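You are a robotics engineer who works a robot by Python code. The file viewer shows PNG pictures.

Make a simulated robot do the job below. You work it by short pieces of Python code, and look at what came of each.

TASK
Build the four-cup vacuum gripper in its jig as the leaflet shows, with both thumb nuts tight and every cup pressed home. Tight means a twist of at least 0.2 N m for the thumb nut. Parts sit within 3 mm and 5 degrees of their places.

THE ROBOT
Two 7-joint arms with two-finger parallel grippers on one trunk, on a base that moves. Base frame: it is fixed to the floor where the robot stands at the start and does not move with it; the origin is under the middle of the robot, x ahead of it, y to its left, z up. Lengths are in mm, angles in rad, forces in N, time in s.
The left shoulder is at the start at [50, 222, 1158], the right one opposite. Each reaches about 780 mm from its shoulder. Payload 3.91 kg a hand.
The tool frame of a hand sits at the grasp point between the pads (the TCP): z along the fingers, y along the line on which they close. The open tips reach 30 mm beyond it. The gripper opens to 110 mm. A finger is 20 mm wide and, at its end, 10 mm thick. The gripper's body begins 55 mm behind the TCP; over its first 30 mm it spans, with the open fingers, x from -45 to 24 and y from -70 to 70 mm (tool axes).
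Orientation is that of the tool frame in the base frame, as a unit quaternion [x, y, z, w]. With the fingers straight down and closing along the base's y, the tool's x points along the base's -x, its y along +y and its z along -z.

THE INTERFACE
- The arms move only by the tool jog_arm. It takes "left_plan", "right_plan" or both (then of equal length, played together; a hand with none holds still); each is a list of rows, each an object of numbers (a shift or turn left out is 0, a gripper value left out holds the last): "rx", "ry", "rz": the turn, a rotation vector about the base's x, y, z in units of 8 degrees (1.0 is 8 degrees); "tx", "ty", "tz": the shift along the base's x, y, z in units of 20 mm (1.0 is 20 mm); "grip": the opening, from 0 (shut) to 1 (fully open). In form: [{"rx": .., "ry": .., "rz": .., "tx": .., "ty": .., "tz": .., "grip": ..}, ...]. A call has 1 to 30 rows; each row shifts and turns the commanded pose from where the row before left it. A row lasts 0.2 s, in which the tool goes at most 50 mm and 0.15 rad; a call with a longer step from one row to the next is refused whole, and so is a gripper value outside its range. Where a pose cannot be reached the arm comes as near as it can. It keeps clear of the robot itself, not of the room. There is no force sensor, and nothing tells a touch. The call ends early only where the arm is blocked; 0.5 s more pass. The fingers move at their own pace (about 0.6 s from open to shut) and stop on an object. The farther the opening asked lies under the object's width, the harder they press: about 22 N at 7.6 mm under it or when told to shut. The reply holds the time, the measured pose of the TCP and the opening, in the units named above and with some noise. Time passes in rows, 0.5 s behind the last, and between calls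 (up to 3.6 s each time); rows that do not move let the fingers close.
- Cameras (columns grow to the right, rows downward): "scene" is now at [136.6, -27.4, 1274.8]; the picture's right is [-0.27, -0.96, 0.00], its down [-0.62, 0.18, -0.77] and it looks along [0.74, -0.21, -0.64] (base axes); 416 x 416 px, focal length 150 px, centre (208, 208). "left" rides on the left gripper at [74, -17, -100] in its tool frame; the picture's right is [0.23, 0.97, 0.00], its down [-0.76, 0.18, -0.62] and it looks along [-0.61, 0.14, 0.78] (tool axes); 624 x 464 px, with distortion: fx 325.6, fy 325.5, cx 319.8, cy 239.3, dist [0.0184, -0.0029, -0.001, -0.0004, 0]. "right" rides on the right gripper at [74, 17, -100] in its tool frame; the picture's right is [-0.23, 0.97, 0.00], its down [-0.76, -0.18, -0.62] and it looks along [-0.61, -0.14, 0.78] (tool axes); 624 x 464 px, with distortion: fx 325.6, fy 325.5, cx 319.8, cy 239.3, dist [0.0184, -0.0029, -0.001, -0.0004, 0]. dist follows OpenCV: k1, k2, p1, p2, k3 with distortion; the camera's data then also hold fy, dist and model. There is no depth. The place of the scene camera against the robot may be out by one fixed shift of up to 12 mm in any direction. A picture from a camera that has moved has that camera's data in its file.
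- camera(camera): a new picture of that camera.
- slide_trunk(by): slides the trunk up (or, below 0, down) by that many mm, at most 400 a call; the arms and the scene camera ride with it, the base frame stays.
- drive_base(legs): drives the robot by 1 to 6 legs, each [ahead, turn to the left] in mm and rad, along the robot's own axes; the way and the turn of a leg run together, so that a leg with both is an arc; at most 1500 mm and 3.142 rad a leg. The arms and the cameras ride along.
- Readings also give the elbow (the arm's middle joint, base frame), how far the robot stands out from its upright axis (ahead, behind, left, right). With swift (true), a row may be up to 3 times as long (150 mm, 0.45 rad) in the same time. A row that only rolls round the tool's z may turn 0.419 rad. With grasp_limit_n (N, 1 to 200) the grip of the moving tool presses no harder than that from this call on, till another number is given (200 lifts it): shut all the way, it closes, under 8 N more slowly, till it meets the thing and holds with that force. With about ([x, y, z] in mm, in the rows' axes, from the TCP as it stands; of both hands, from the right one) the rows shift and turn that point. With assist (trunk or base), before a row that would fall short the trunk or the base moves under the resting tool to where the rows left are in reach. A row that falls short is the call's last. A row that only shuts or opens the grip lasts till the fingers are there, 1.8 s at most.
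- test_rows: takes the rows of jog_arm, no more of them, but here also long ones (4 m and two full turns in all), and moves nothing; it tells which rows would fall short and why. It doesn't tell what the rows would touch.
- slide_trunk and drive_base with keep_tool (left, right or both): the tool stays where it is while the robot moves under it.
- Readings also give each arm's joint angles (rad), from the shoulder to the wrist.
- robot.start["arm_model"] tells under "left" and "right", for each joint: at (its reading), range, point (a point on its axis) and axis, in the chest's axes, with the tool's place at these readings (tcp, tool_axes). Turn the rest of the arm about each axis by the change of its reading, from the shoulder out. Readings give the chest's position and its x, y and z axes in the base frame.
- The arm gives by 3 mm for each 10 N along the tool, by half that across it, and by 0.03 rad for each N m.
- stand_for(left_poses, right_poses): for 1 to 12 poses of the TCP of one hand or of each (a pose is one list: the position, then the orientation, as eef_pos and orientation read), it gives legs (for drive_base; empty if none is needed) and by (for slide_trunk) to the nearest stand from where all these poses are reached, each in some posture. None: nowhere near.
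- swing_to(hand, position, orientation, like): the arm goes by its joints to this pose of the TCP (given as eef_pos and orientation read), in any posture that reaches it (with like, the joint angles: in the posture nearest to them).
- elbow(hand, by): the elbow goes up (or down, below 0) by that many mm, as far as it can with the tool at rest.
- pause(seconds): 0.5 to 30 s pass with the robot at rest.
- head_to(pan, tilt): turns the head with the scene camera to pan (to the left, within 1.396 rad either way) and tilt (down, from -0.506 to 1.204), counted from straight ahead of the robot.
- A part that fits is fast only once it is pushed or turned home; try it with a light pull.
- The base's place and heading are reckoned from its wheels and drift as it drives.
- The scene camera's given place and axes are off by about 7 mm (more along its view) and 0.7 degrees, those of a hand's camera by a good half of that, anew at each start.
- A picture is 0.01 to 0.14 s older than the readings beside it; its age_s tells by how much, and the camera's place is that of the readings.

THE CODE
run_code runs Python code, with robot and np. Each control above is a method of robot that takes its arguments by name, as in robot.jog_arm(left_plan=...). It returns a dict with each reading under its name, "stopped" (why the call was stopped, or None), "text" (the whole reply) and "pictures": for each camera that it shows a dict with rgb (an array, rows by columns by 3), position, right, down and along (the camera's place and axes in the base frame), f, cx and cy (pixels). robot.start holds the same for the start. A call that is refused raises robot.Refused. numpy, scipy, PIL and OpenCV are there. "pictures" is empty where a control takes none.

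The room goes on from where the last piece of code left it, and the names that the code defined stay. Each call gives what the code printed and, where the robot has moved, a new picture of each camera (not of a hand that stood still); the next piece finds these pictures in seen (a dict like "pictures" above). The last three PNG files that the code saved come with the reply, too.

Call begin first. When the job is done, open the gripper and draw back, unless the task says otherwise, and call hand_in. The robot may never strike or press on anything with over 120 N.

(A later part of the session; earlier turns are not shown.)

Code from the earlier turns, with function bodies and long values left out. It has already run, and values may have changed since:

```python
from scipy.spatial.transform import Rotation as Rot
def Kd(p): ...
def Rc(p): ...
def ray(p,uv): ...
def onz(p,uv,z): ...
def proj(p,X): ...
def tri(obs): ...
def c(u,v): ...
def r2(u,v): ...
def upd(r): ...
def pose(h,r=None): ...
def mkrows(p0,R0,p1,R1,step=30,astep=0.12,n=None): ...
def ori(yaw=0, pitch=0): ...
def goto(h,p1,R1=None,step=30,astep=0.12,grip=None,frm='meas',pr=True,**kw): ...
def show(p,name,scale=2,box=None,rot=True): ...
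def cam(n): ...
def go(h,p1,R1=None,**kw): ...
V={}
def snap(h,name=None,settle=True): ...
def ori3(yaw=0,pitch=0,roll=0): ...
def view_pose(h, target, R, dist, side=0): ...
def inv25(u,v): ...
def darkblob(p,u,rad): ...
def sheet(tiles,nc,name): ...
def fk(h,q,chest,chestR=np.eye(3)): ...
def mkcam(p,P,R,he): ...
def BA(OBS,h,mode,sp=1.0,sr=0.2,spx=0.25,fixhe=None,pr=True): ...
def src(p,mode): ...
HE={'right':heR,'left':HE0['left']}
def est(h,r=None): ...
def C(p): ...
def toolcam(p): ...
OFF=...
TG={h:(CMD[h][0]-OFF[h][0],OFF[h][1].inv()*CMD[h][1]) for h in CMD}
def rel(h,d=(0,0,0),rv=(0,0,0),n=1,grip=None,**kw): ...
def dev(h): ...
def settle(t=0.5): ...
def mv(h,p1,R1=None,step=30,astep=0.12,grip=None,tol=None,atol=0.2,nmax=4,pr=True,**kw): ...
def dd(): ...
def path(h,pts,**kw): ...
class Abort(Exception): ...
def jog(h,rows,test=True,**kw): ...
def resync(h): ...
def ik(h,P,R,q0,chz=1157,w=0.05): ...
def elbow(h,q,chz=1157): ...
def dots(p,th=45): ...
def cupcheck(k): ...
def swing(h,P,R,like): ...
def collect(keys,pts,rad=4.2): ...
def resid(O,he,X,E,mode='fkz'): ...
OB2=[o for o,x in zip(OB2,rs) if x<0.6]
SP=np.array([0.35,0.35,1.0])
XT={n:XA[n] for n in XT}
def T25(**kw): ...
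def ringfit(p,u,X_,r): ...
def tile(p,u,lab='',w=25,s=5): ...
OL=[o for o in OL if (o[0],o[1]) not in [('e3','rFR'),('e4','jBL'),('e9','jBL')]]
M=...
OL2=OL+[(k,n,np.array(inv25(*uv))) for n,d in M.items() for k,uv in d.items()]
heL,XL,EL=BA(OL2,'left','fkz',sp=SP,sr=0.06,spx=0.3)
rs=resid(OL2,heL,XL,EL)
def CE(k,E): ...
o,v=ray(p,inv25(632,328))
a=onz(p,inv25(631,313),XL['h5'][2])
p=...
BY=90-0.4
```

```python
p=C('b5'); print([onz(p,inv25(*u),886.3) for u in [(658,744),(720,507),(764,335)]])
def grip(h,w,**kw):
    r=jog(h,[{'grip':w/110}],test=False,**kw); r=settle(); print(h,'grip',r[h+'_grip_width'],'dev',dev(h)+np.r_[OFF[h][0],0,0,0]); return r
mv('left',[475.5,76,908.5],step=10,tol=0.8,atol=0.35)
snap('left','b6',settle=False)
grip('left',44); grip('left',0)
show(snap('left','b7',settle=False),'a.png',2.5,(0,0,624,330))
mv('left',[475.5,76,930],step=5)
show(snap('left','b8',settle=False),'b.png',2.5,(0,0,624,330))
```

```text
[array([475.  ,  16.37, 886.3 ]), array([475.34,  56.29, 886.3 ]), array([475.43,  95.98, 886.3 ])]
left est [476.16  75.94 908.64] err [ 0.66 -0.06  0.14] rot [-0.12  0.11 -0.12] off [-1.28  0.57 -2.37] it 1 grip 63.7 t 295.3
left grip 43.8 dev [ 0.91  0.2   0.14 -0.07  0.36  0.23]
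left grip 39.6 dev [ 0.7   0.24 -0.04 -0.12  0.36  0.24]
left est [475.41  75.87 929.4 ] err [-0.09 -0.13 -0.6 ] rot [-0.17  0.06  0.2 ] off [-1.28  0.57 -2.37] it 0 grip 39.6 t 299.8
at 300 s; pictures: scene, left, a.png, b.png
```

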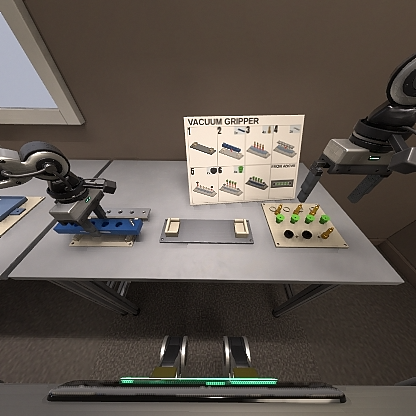

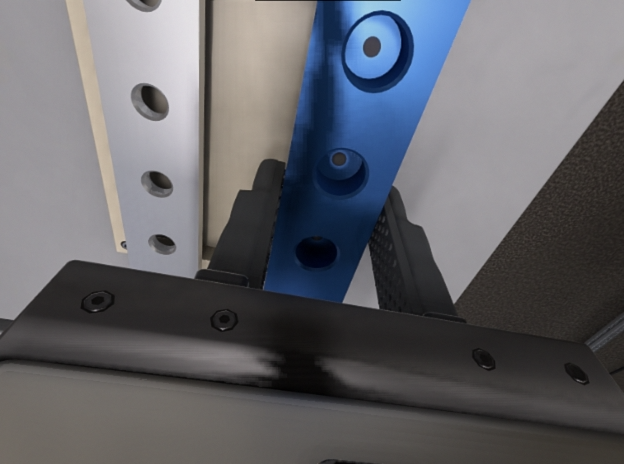

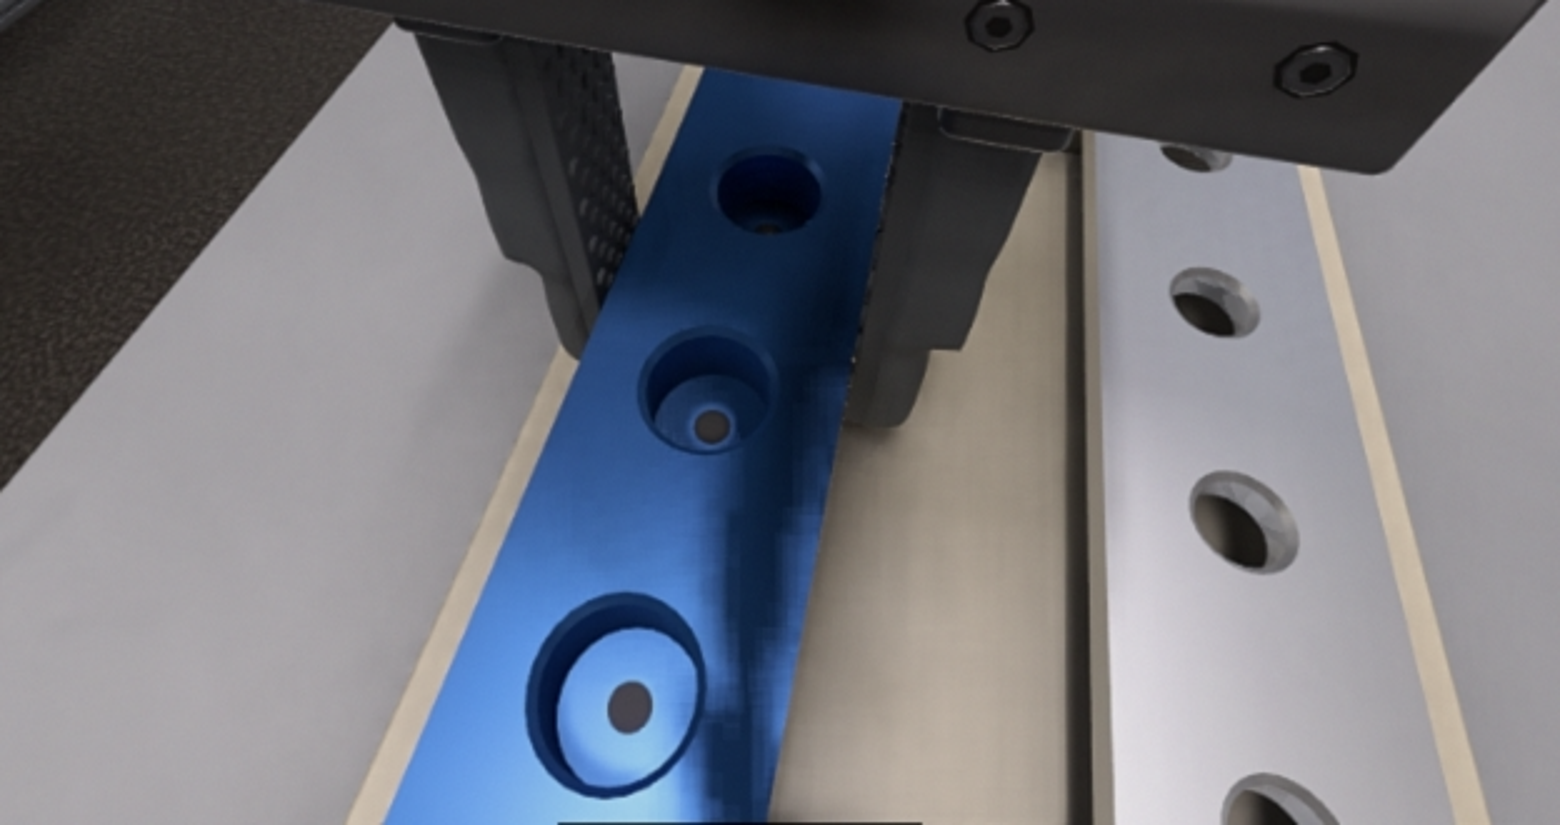

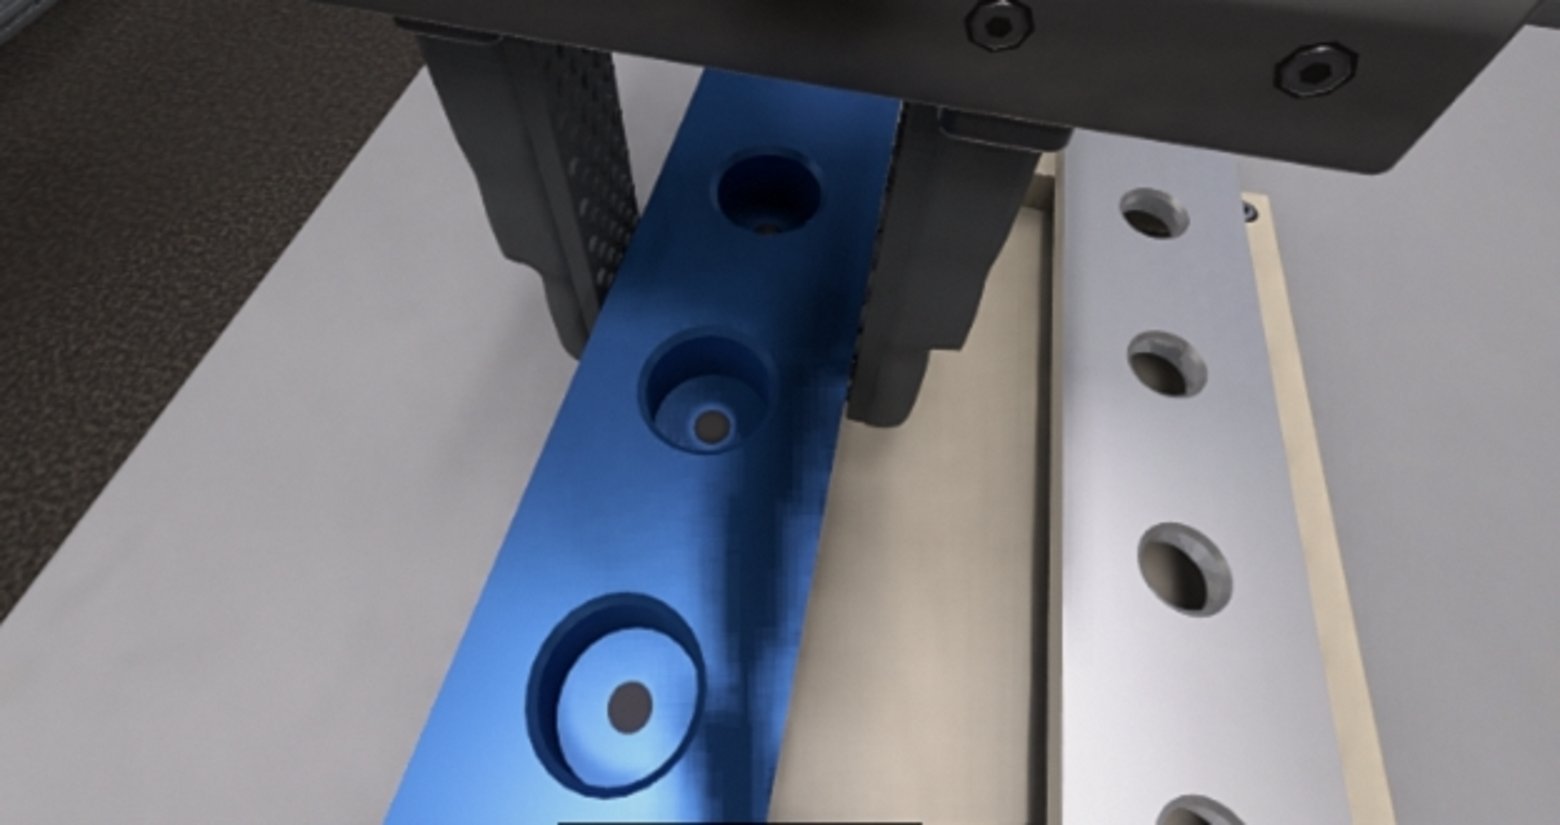

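```python
p=toolcam(V['b8']); print([onz(p,inv25(*u),22.3) for u in [(630,707),(712,426)]])
JY=90-0.22
mv('left',[475.5,76,965],step=12)
mv('left',[495.5,-239.3,965],ori(JY,0),step=20)
mv('left',[495.5,-239.3,932],ori(JY,0),step=10,tol=0.6,atol=0.25)
mv('right',[470,-470,1010],ori(50,15))
mv('right',[465,-440,960],ori(65,25))
show(snap('right','r0',settle=False),'a.png',2.5,(0,0,624,330))
```

```text
[array([59.38,  0.34, 22.3 ]), array([19.6 ,  0.22, 22.3 ])]
left est [475.57  77.48 965.59] err [0.07 1.48 0.59] rot [-0.1  -0.03  0.28] off [-1.28  0.57 -2.37] it 0 grip 39.6 t 301.3
left est [ 493.39 -238.82  961.98] err [-2.11  0.48 -3.02] rot [-0.12  0.01  0.07] off [-1.28  0.57 -2.37] it 0 grip 39.6 t 305.5
left est [ 496.03 -239.34  931.74] err [ 0.53 -0.04 -0.26] rot [-0.1  -0.02  0.17] off [ 0.66  0.37 -1.49] it 1 grip 39.6 t 308.1
right est [ 469.18 -470.11 1011.39] err [-0.82 -0.11  1.39] rot [-0.    0.05  0.13] off [1. 1. 0.] it 0 grip 110.0 t 310.6
right est [ 465.61 -442.33  962.02] err [ 0.61 -2.33  2.02] rot [0.03 0.07 0.06] off [1. 1. 0.] it 0 grip 110.0 t 312.2
at 312 s; pictures: scene, right, left, a.png
```

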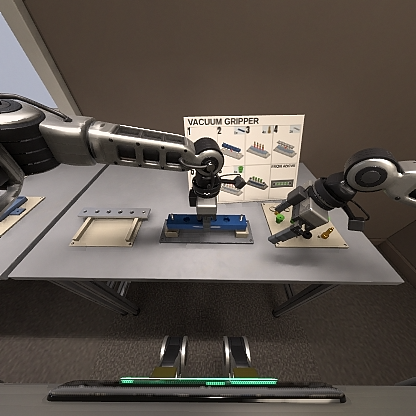

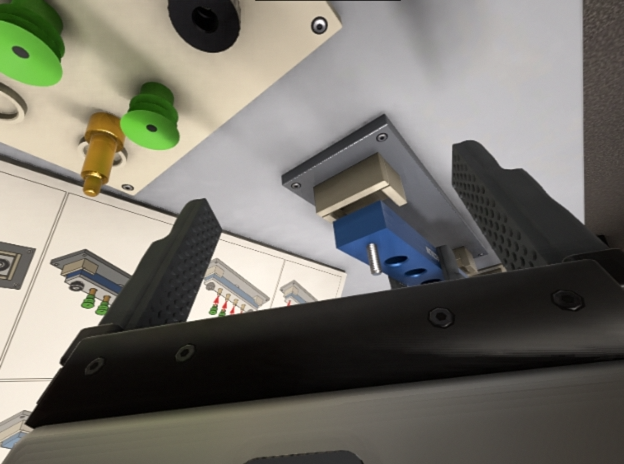

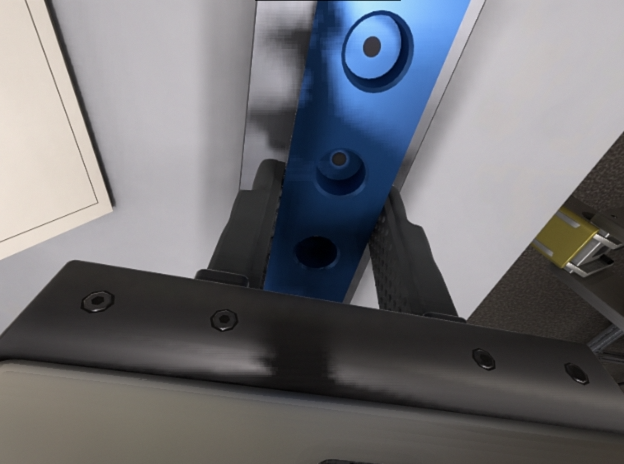

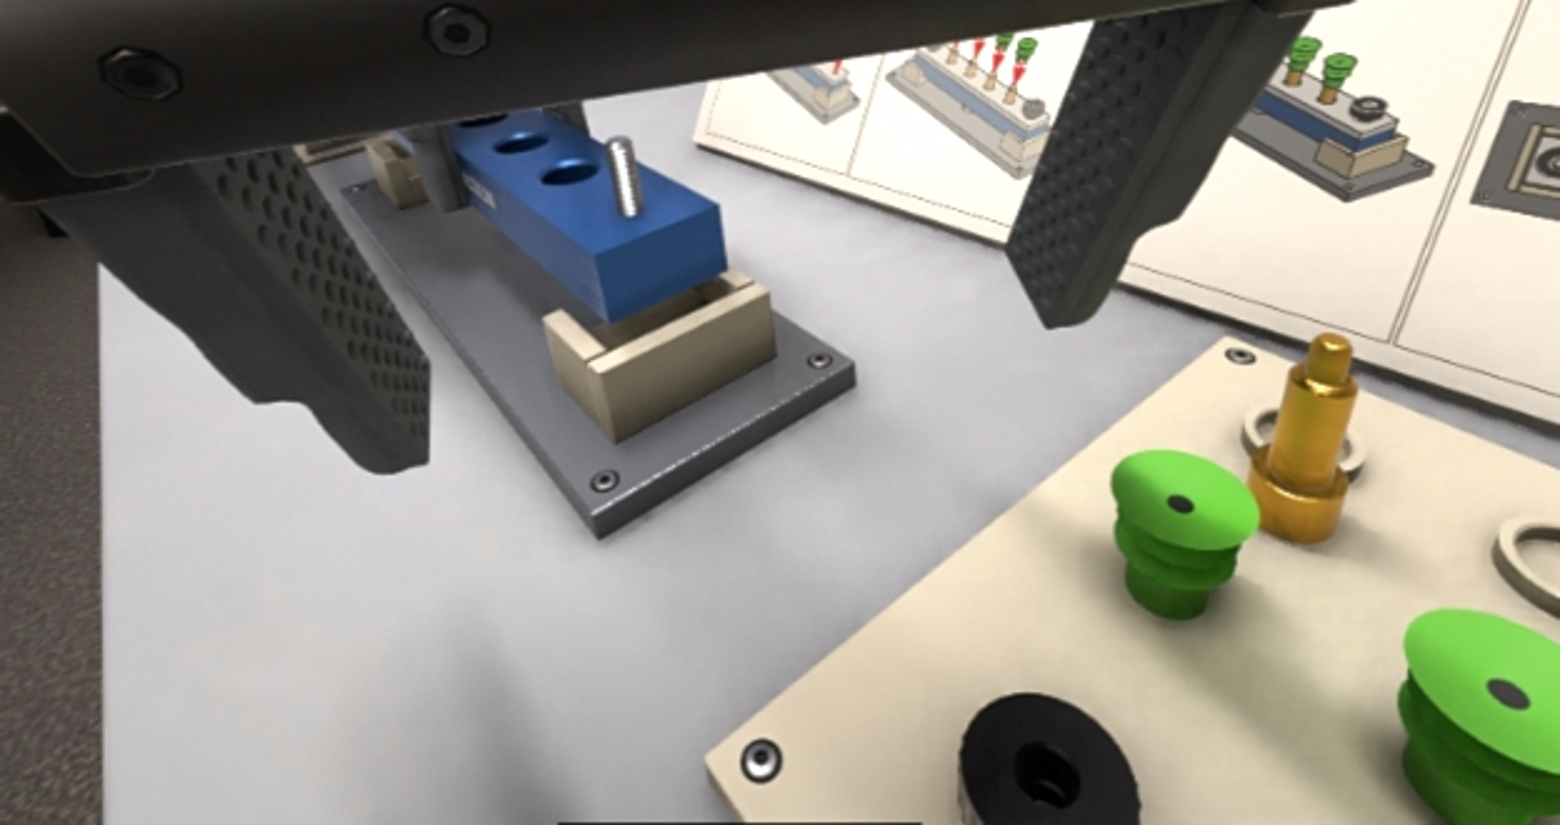

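```python
p=C('r0'); zt=est('left')[0][2]-9.0
print(est('left')[0],[onz(p,inv25(*u),zt) for u in [(594,255),(718,203)]],[onz(p,inv25(*u),zt-22) for u in [(610,322),(726,268)]])
print('nest',[onz(p,inv25(*u),893.8) for u in [(598,375),(769,290),(543,316)]],'screws',[onz(p,inv25(*u),869.3) for u in [(604,481),(819,359)]])
def dv(h): 
    P,R=est(h); return np.r_[P-TG[h][0],(R*TG[h][1].inv()).as_rotvec(degrees=True)]
mv('left',[495.5,-239.6,927],step=3)
for i in range(3):
    rel('left',(0,0,-3),n=2); settle(); print(TG['left'][0],dv('left'))
show(snap('right','r1',settle=False),'a.png',4,(250,100,520,300))
```

```text
[ 496.03 -239.34  931.74] [array([ 476.03, -355.03,  922.74]), array([ 516.68, -354.08,  922.74])] [array([ 476.78, -354.24,  900.74]), array([ 516.66, -353.77,  900.74])]
nest [array([ 466.4 , -364.45,  893.8 ]), array([ 524.49, -363.94,  893.8 ]), array([ 467.6, -325.9,  893.8])] screws [array([ 457.88, -374.67,  869.3 ]), array([ 533.13, -374.65,  869.3 ])]
left est [ 496.26 -239.66  927.74] err [ 0.76 -0.06  0.74] rot [-0.14 -0.04  0.05] off [ 0.66  0.37 -1.49] it 0 grip 39.6 t 313.3
[ 495.5 -239.6  924. ] [ 0.82  1.66  0.13 -0.03 -0.09  0.16]
[ 495.5 -239.6  921. ] [-0.26  0.39  1.45  0.06  0.02  0.02]
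[ 495.5 -239.6  918. ] [ 0.78  0.81  1.5   0.3  -0.2  -0.  ]
at 317 s; pictures: scene, left, a.png
```

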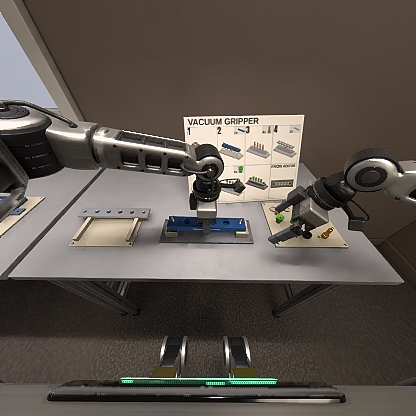

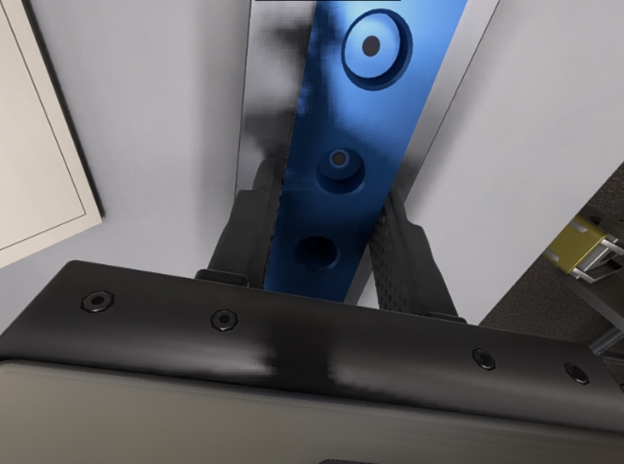

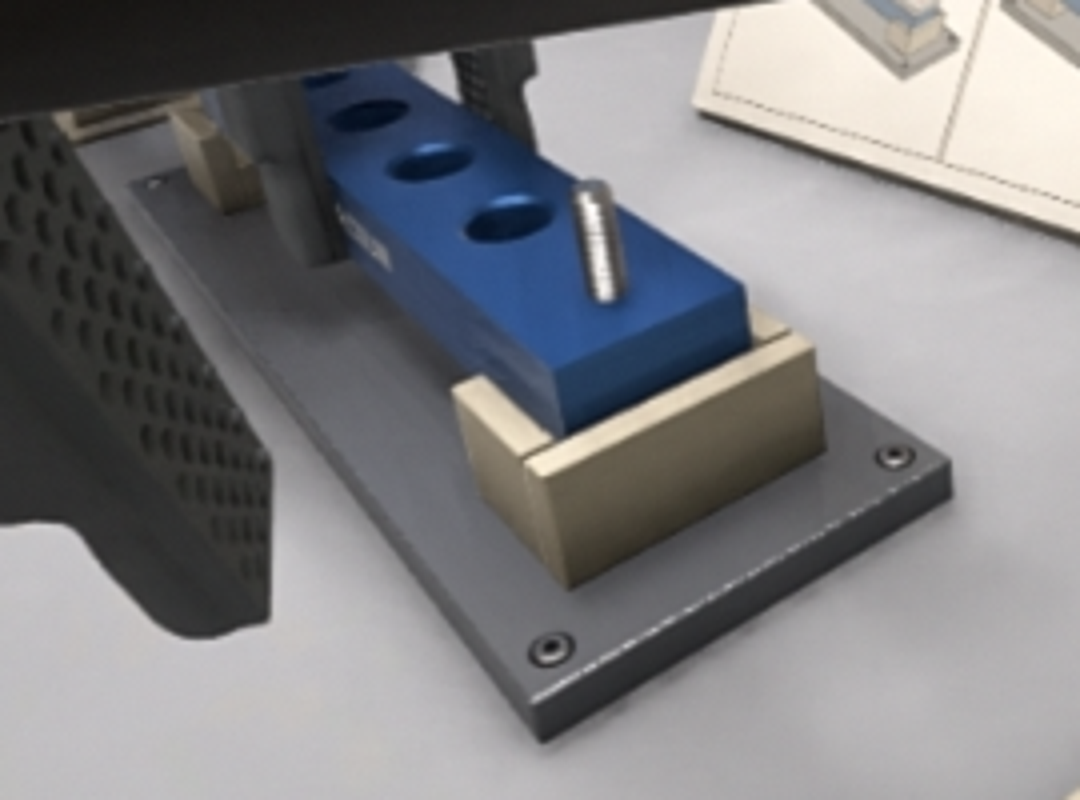

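```python
rel('left',(-0.6,-1.4,1.0),n=1); settle(); print(TG['left'][0],dv('left'))
for i in range(3):
    rel('left',(0,0,-2.2),n=1); settle(); print(TG['left'][0],dv('left'))
show(snap('right','r2',settle=False),'a.png',4,(250,100,520,300))
show(snap('left','b9',settle=False),'b.png',2.5,(0,0,624,330))
```

```text
[ 494.9 -241.   919. ] [ 0.11  0.53  0.91 -0.15 -0.12 -0.07]
[ 494.9 -241.   916.8] [ 0.43  0.5   0.88 -0.02 -0.04  0.04]
[ 494.9 -241.   914.6] [ 0.59  0.35  0.95 -0.39  0.02 -0.01]
[ 494.9 -241.   912.4] [ 1.09  0.46  2.61 -0.31 -0.05  0.02]
at 321 s; pictures: scene, left, a.png, b.png
```

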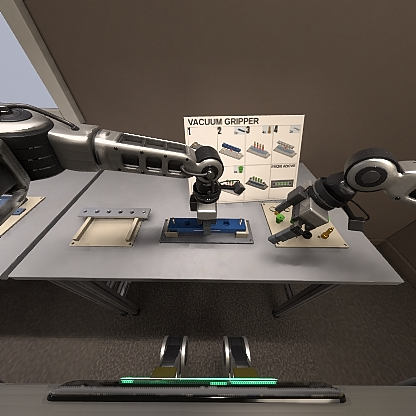

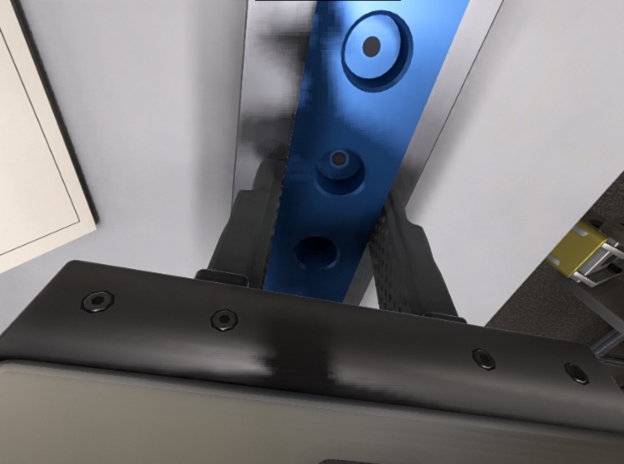

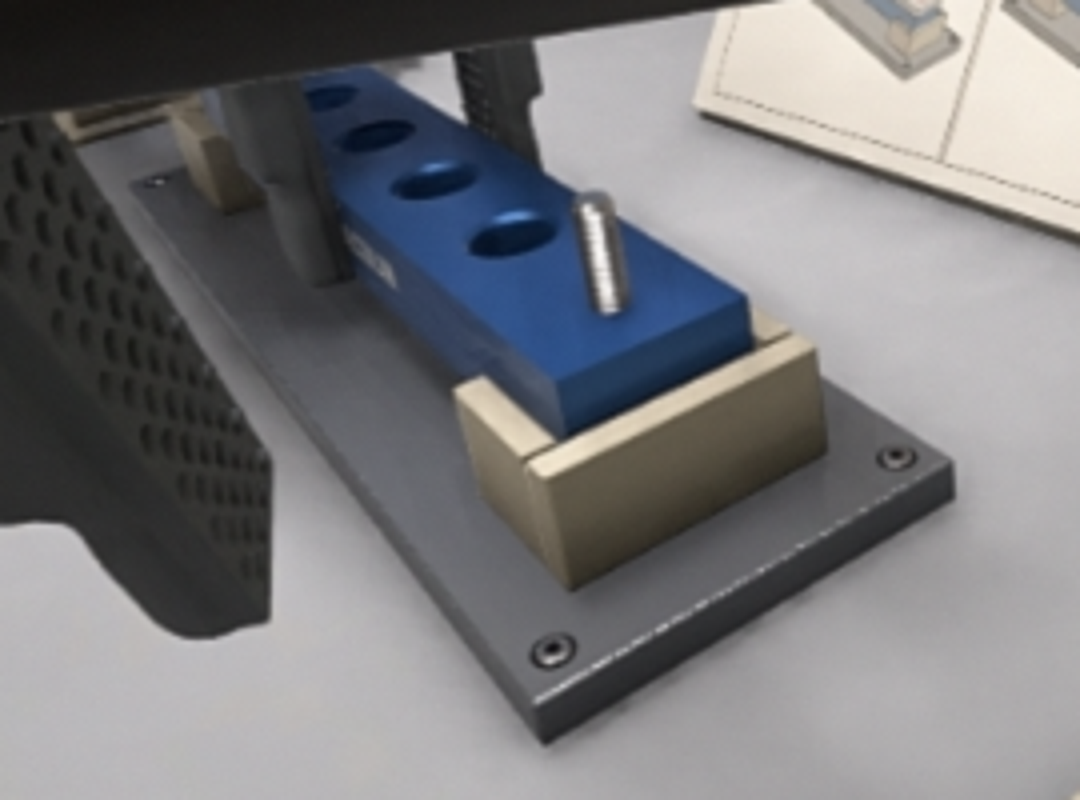

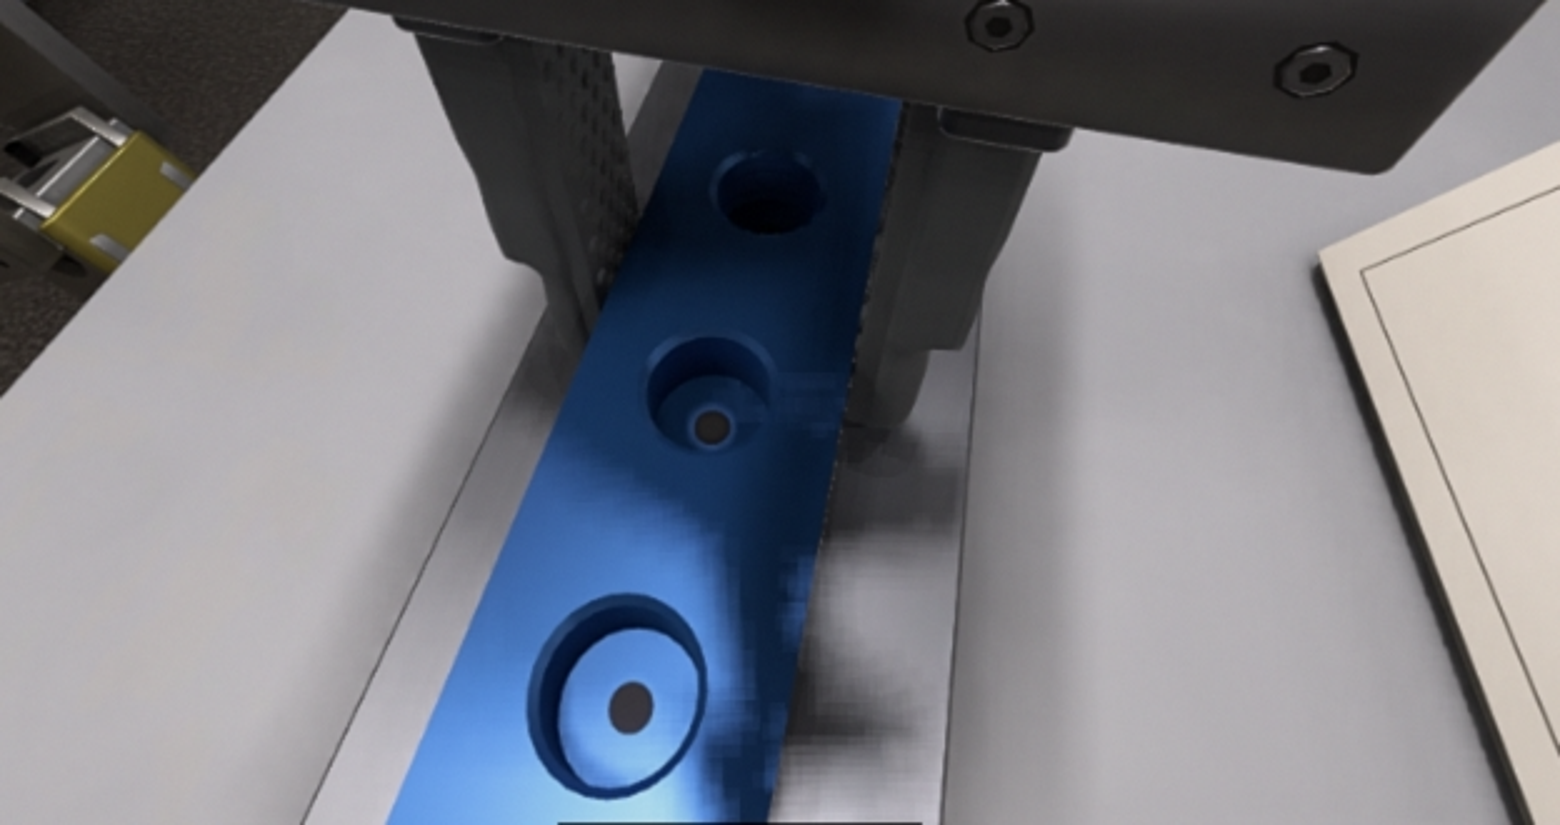

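```python
rel('left',(0,0,1.5),n=1); grip('left',64)
mv('left',[495,-240,990],step=15)
mv('left',[480,30,1030],ori(60,0))
mv('right',[480,-430,1010],ori(30,10))
mv('right',[500,-240,1030],ori(0,0)); show(snap('right','k0',settle=False),'a.png',2.5,(0,0,624,330))
mv('right',[510,-310,985],ori(0,0)); show(snap('right','k1',settle=False),'b.png',2.5,(0,0,624,330))
mv('right',[510,-160,985],ori(0,0)); show(snap('right','k2',settle=False),'c.png',2.5,(0,0,624,330))
```

```text
left grip 63.9 dev [ 0.72 -0.06  0.95  0.23  0.15 -0.12]
left est [ 495.69 -239.51  990.99] err [0.69 0.49 0.99] rot [ 0.31 -0.16 -0.02] off [ 0.66  0.37 -1.49] it 0 grip 63.9 t 325.0
left est [ 482.93   32.31 1030.46] err [2.93 2.31 0.46] rot [ 0.22 -0.06  0.4 ] off [ 0.66  0.37 -1.49] it 0 grip 63.9 t 328.0
right est [ 480.24 -431.02 1012.81] err [ 0.24 -1.02  2.81] rot [0.14 0.09 0.14] off [1. 1. 0.] it 0 grip 110.0 t 330.1
right est [ 502.51 -240.6  1033.04] err [ 2.51 -0.6   3.04] rot [ 0.23 -0.11  0.2 ] off [1. 1. 0.] it 0 grip 110.0 t 332.4
right est [ 511.04 -311.03  985.86] err [ 1.04 -1.03  0.86] rot [ 0.25 -0.04  0.12] off [1. 1. 0.] it 0 grip 110.0 t 333.9
right est [ 511.22 -161.09  986.37] err [ 1.22 -1.09  1.37] rot [0.27 0.03 0.08] off [1. 1. 0.] it 0 grip 110.0 t 335.8
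at 336 s; pictures: scene, right, left, a.png, b.png, c.png
```

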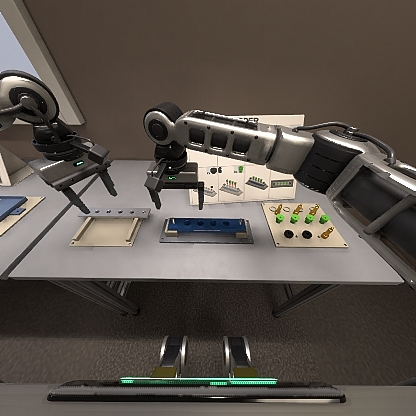

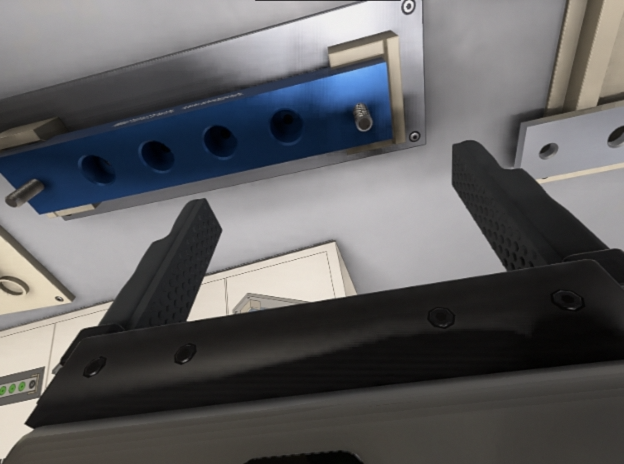

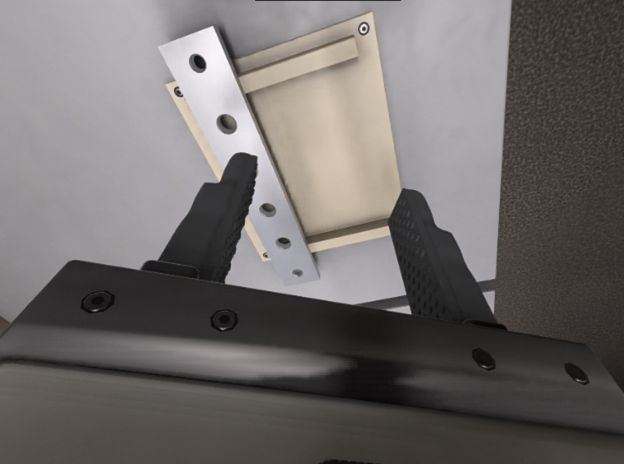

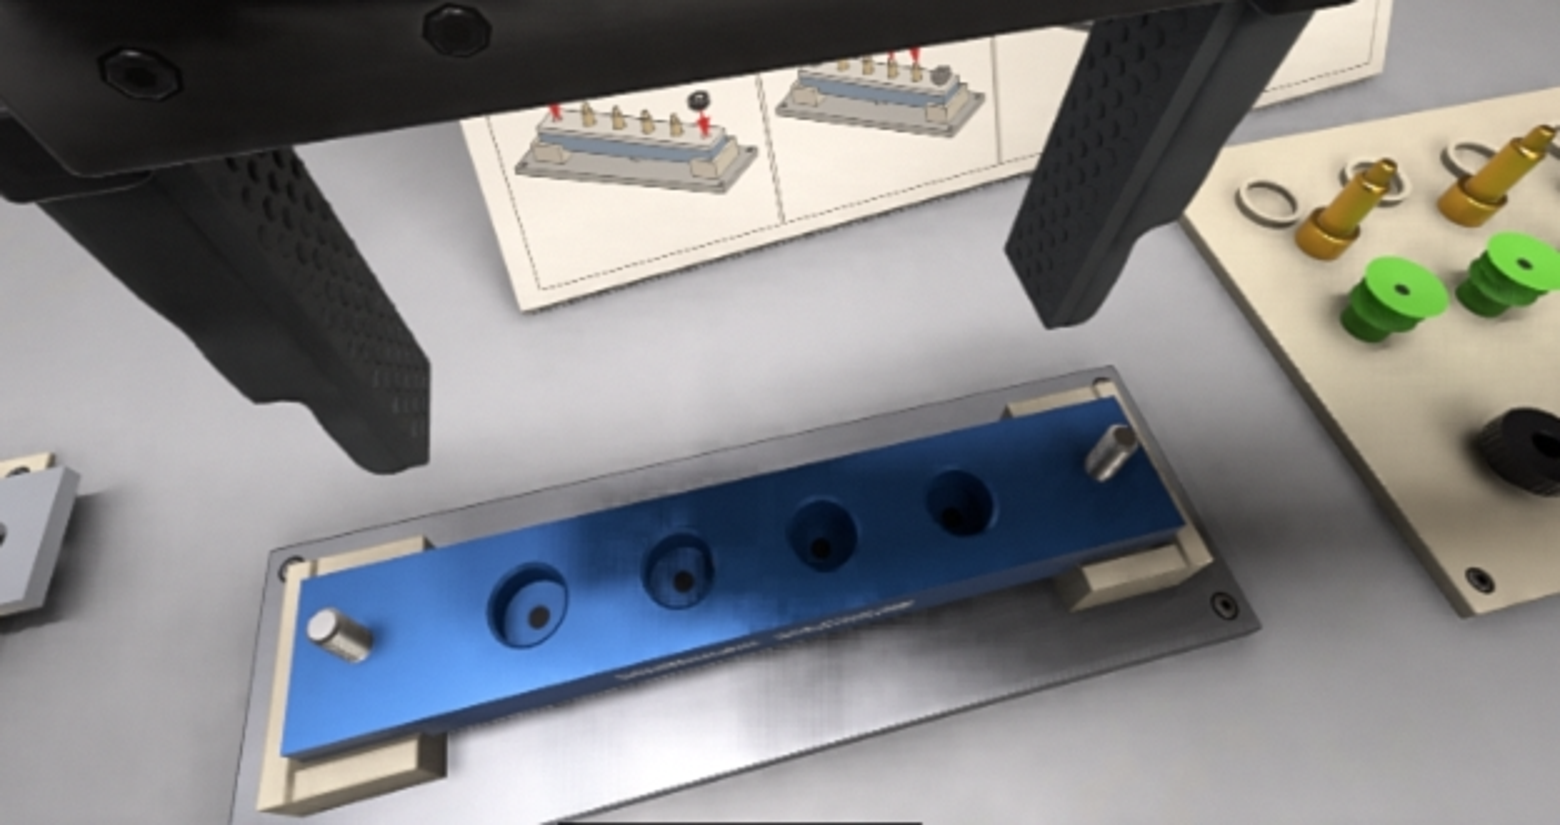

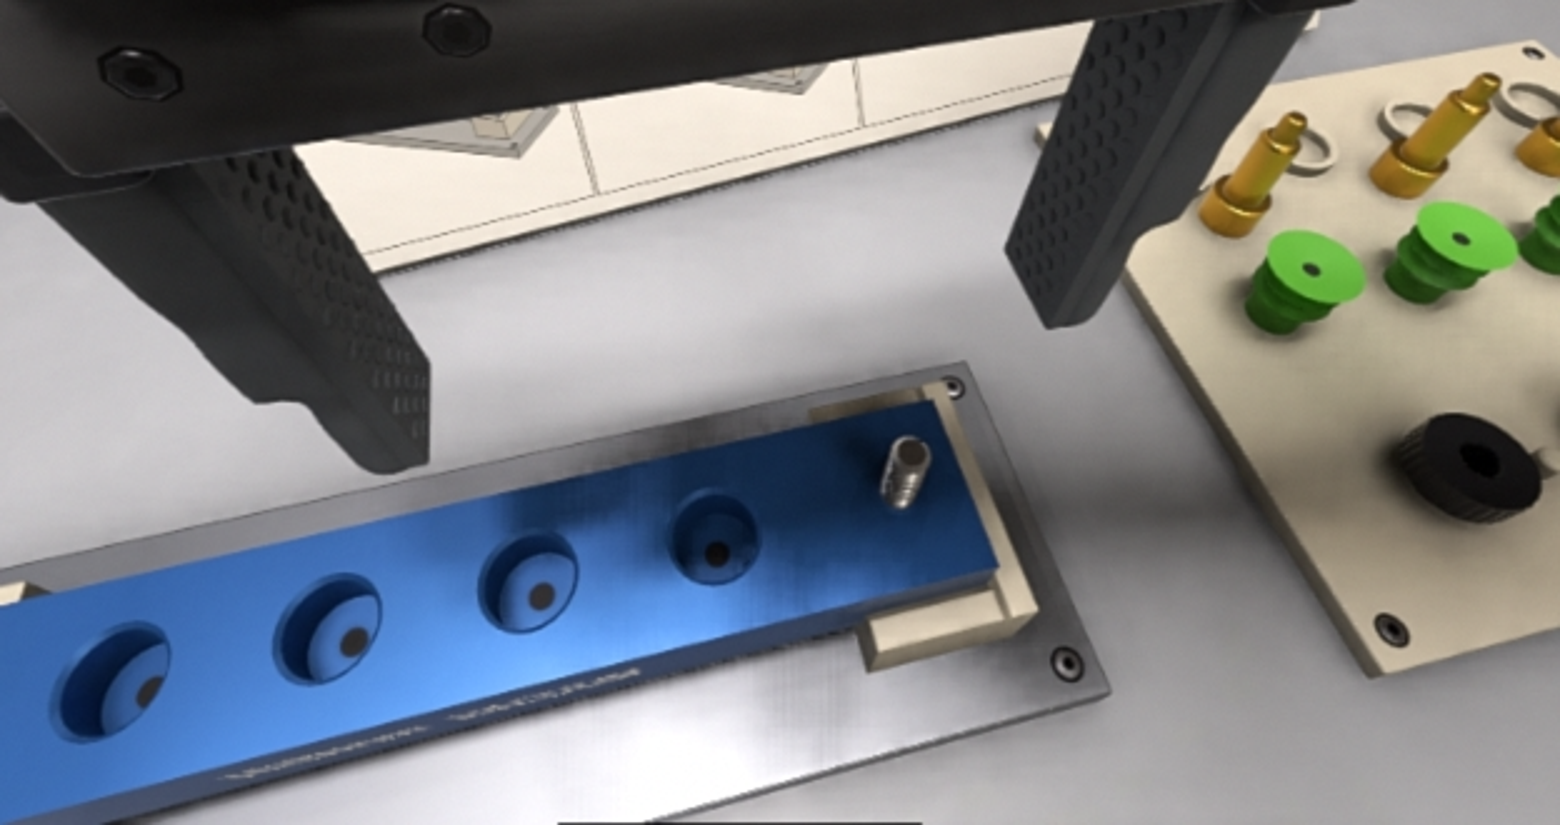

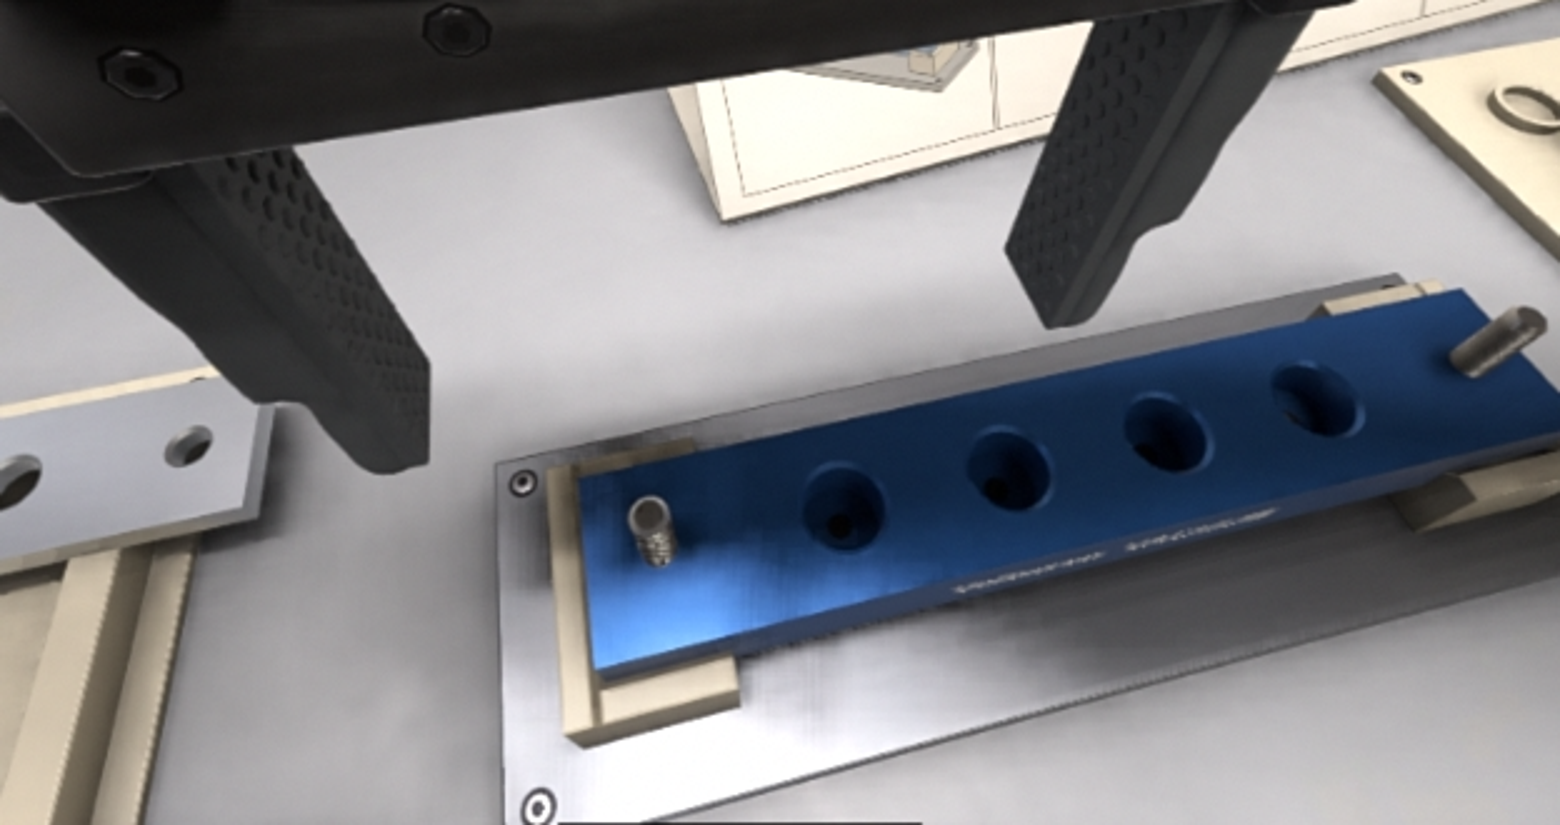

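```python
M={'BL':dict(k0=(301,580),k2=(578,478)),'FL':dict(k0=(280,754),k2=(594,669)),'BR':dict(k0=(1114,395),k1=(932,401),k2=(1462,288)),'FR':dict(k0=(1185,523),k1=(998,567)),
'p0':dict(k0=(539,616),k1=(150,691),k2=(839,524)),'p1':dict(k0=(683,581),k1=(354,642)),'p2':dict(k0=(820,548),k1=(541,597)),'p3':dict(k0=(951,517),k1=(717,554)),
'stL':dict(k0=(322,626),k2=(650,512)),'stR':dict(k0=(1123,438),k1=(912,451))}
PJ={'jFL':[459.9,-102,869.3],'jBL':[534,-102.5,869.3],'jFR':[458.3,-377,869.3],'jBR':[532.6,-377.3,869.3]}
OJ=[(k,n,np.array(inv25(*uv))) for n,d in M.items() for k,uv in d.items()]
tiles=[]
kj=['j0','j1','j2','j3','j4','j5','j6','j7','k0','k1','k2','r0']
for k in kj:
    p=C(k)
    for n,X_ in {**PJ,**{n:XT[n] for n in ['s0','s1','s2','s3']}}.items():
        if (np.array(X_)-p['position'])@p['along']<30: continue
        u0=proj(p,X_)
        if not(6<u0[0]<618 and 6<u0[1]<330): continue
        u,sc_=ringfit(p,u0,X_,3.3)
        if sc_>0.35 and np.linalg.norm(u-u0)<3.5: OJ.append((k,n,u)); tiles.append(tile(p,u,'%s %s %.2f'%(k,n,sc_)))
OJ+=collect(kj,{n:XT[n] for n in XT if n[0]=='c'})
sheet(tiles,12,'a.png')
OALL=OJ+OB2
_,XR,ER=BA(OALL,'right','fkz',sp=np.array([0.5,0.5,1.0]),sr=0.06,spx=0.2,fixhe=HE['right'])
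rs=resid(OALL,HE['right'],XR,ER); print([(o[0],o[1],round(x,2)) for o,x in zip(OALL,rs) if x>0.5])
for n in XR: print(n,XR[n])
for k in kj: print(k,ER[k])
```

```text
fkz cost 433.2 he [0. 0. 0. 0. 0. 0.] +- [5. 5. 5. 1. 1. 1.] px rms 0.9887498384429794 E rms [0.3  0.34 0.82 0.04 0.03 0.04]
[('k0', 'BR', np.float64(0.53)), ('k0', 'FR', np.float64(0.54)), ('k0', 'stL', np.float64(0.56)), ('k0', 'stR', np.float64(0.97)), ('j2', 'cup2', np.float64(11.63)), ('j4', 'cup2', np.float64(9.2)), ('j5', 'cup0', np.float64(9.23))]
BL [ 514.17 -123.03  909.34]
BR [ 513.81 -357.53  906.76]
FL [ 475.27 -122.41  908.44]
FR [ 474.35 -357.24  906.89]
cup0 [ 534.07 -484.68  892.45]
cup1 [ 533.83 -534.67  892.51]
cup2 [ 533.73 -584.64  892.18]
cup3 [ 533.38 -634.56  892.46]
jBL [ 534.05 -102.7   868.29]
jBR [ 531.76 -376.77  870.68]
jFL [ 459.34 -102.14  868.7 ]
jFR [ 457.77 -376.19  870.8 ]
p0 [ 495.11 -180.    894.4 ]
p1 [ 495.08 -219.68  892.99]
p2 [ 494.76 -259.61  893.02]
p3 [ 494.79 -299.84  892.3 ]
s0 [ 621.18 -458.18  868.91]
s1 [ 446.39 -661.18  868.7 ]
s2 [ 620.09 -661.92  869.03]
s3 [ 447.27 -457.33  868.77]
stL [ 494.36 -138.88  931.66]
stR [ 495.16 -342.58  926.74]
j0 [-0.11  0.61 -0.31  0.01  0.02  0.07]
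j1 [-0.4   0.27  0.07  0.04  0.06  0.03]
j2 [ 0.1   0.32  0.52 -0.02  0.   -0.02]
j3 [-0.37  0.17 -0.73  0.04  0.04  0.03]
j4 [ 0.18  0.46  0.26 -0.13 -0.03 -0.03]
j5 [-0.53 -0.55  0.7  -0.04  0.02  0.02]
j6 [-0.31 -0.    0.27 -0.04 -0.    0.05]
j7 [-0.18  0.1   0.26  0.    0.    0.  ]
k0 [-0.31  0.13 -0.3   0.05  0.02 -0.07]
k1 [-0.1   0.29  0.16  0.04  0.03 -0.01]
k2 [ 0.31 -0.33  0.58 -0.05 -0.08  0.03]
r0 [ 0.27  0.03 -0.03  0.    0.03  0.02]
at 336 s; pictures: a.png
```

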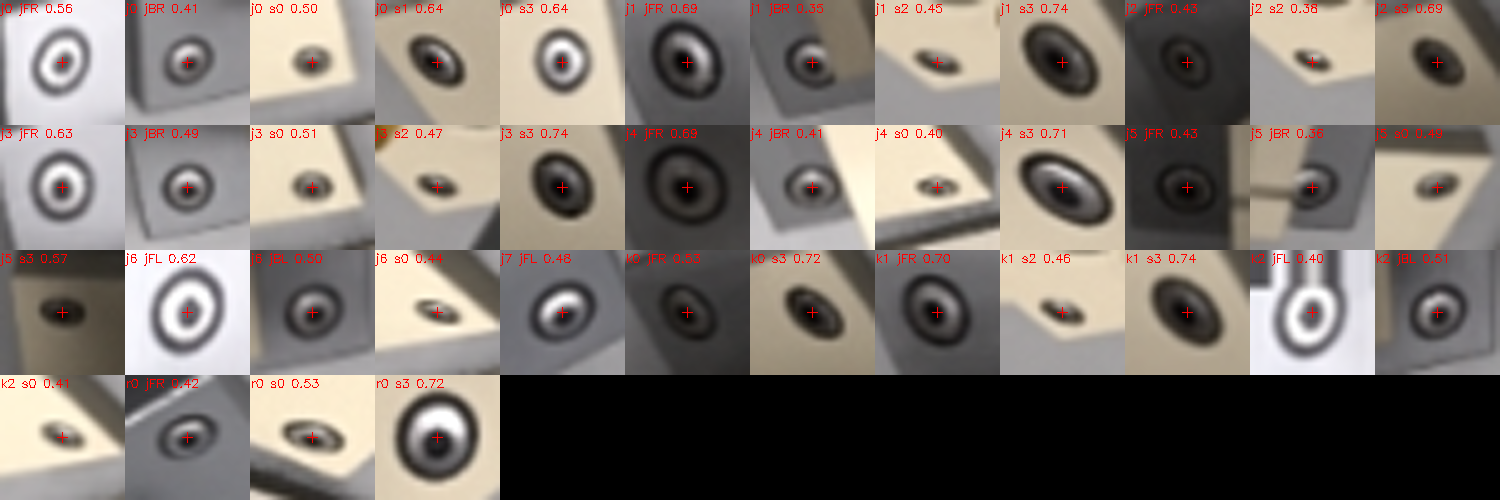

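```python
OJ=[o for o in OJ if (o[0],o[1]) not in [('j2','cup2'),('j4','cup2'),('j5','cup0'),('k2','jFL')]]
mv('left',[480,90,1050],ori(60,0))
mv('right',[470,-170,975],ori(0,25))
mv('right',[455,-170,945],ori(0,42)); show(snap('right','k3',settle=False),'a.png',2.5,(0,0,624,330))
mv('right',[455,-310,945],ori(0,42)); show(snap('right','k4',settle=False),'b.png',2.5,(0,0,624,330))
```

```text
left est [ 482.54   90.58 1050.07] err [2.54 0.58 0.07] rot [ 0.25 -0.06 -0.08] off [ 0.66  0.37 -1.49] it 0 grip 63.9 t 337.3
right est [ 471.82 -171.21  977.16] err [ 1.82 -1.21  2.16] rot [ 0.39 -0.26 -0.04] off [1. 1. 0.] it 0 grip 110.0 t 338.9
right est [ 456.58 -170.36  947.62] err [ 1.58 -0.36  2.62] rot [ 0.18  0.14 -0.02] off [1. 1. 0.] it 0 grip 110.0 t 340.4
right est [ 456.01 -312.07  946.53] err [ 1.01 -2.07  1.53] rot [0.13 0.15 0.05] off [1. 1. 0.] it 0 grip 110.0 t 342.4
at 342 s; pictures: scene, right, left, a.png, b.png
```

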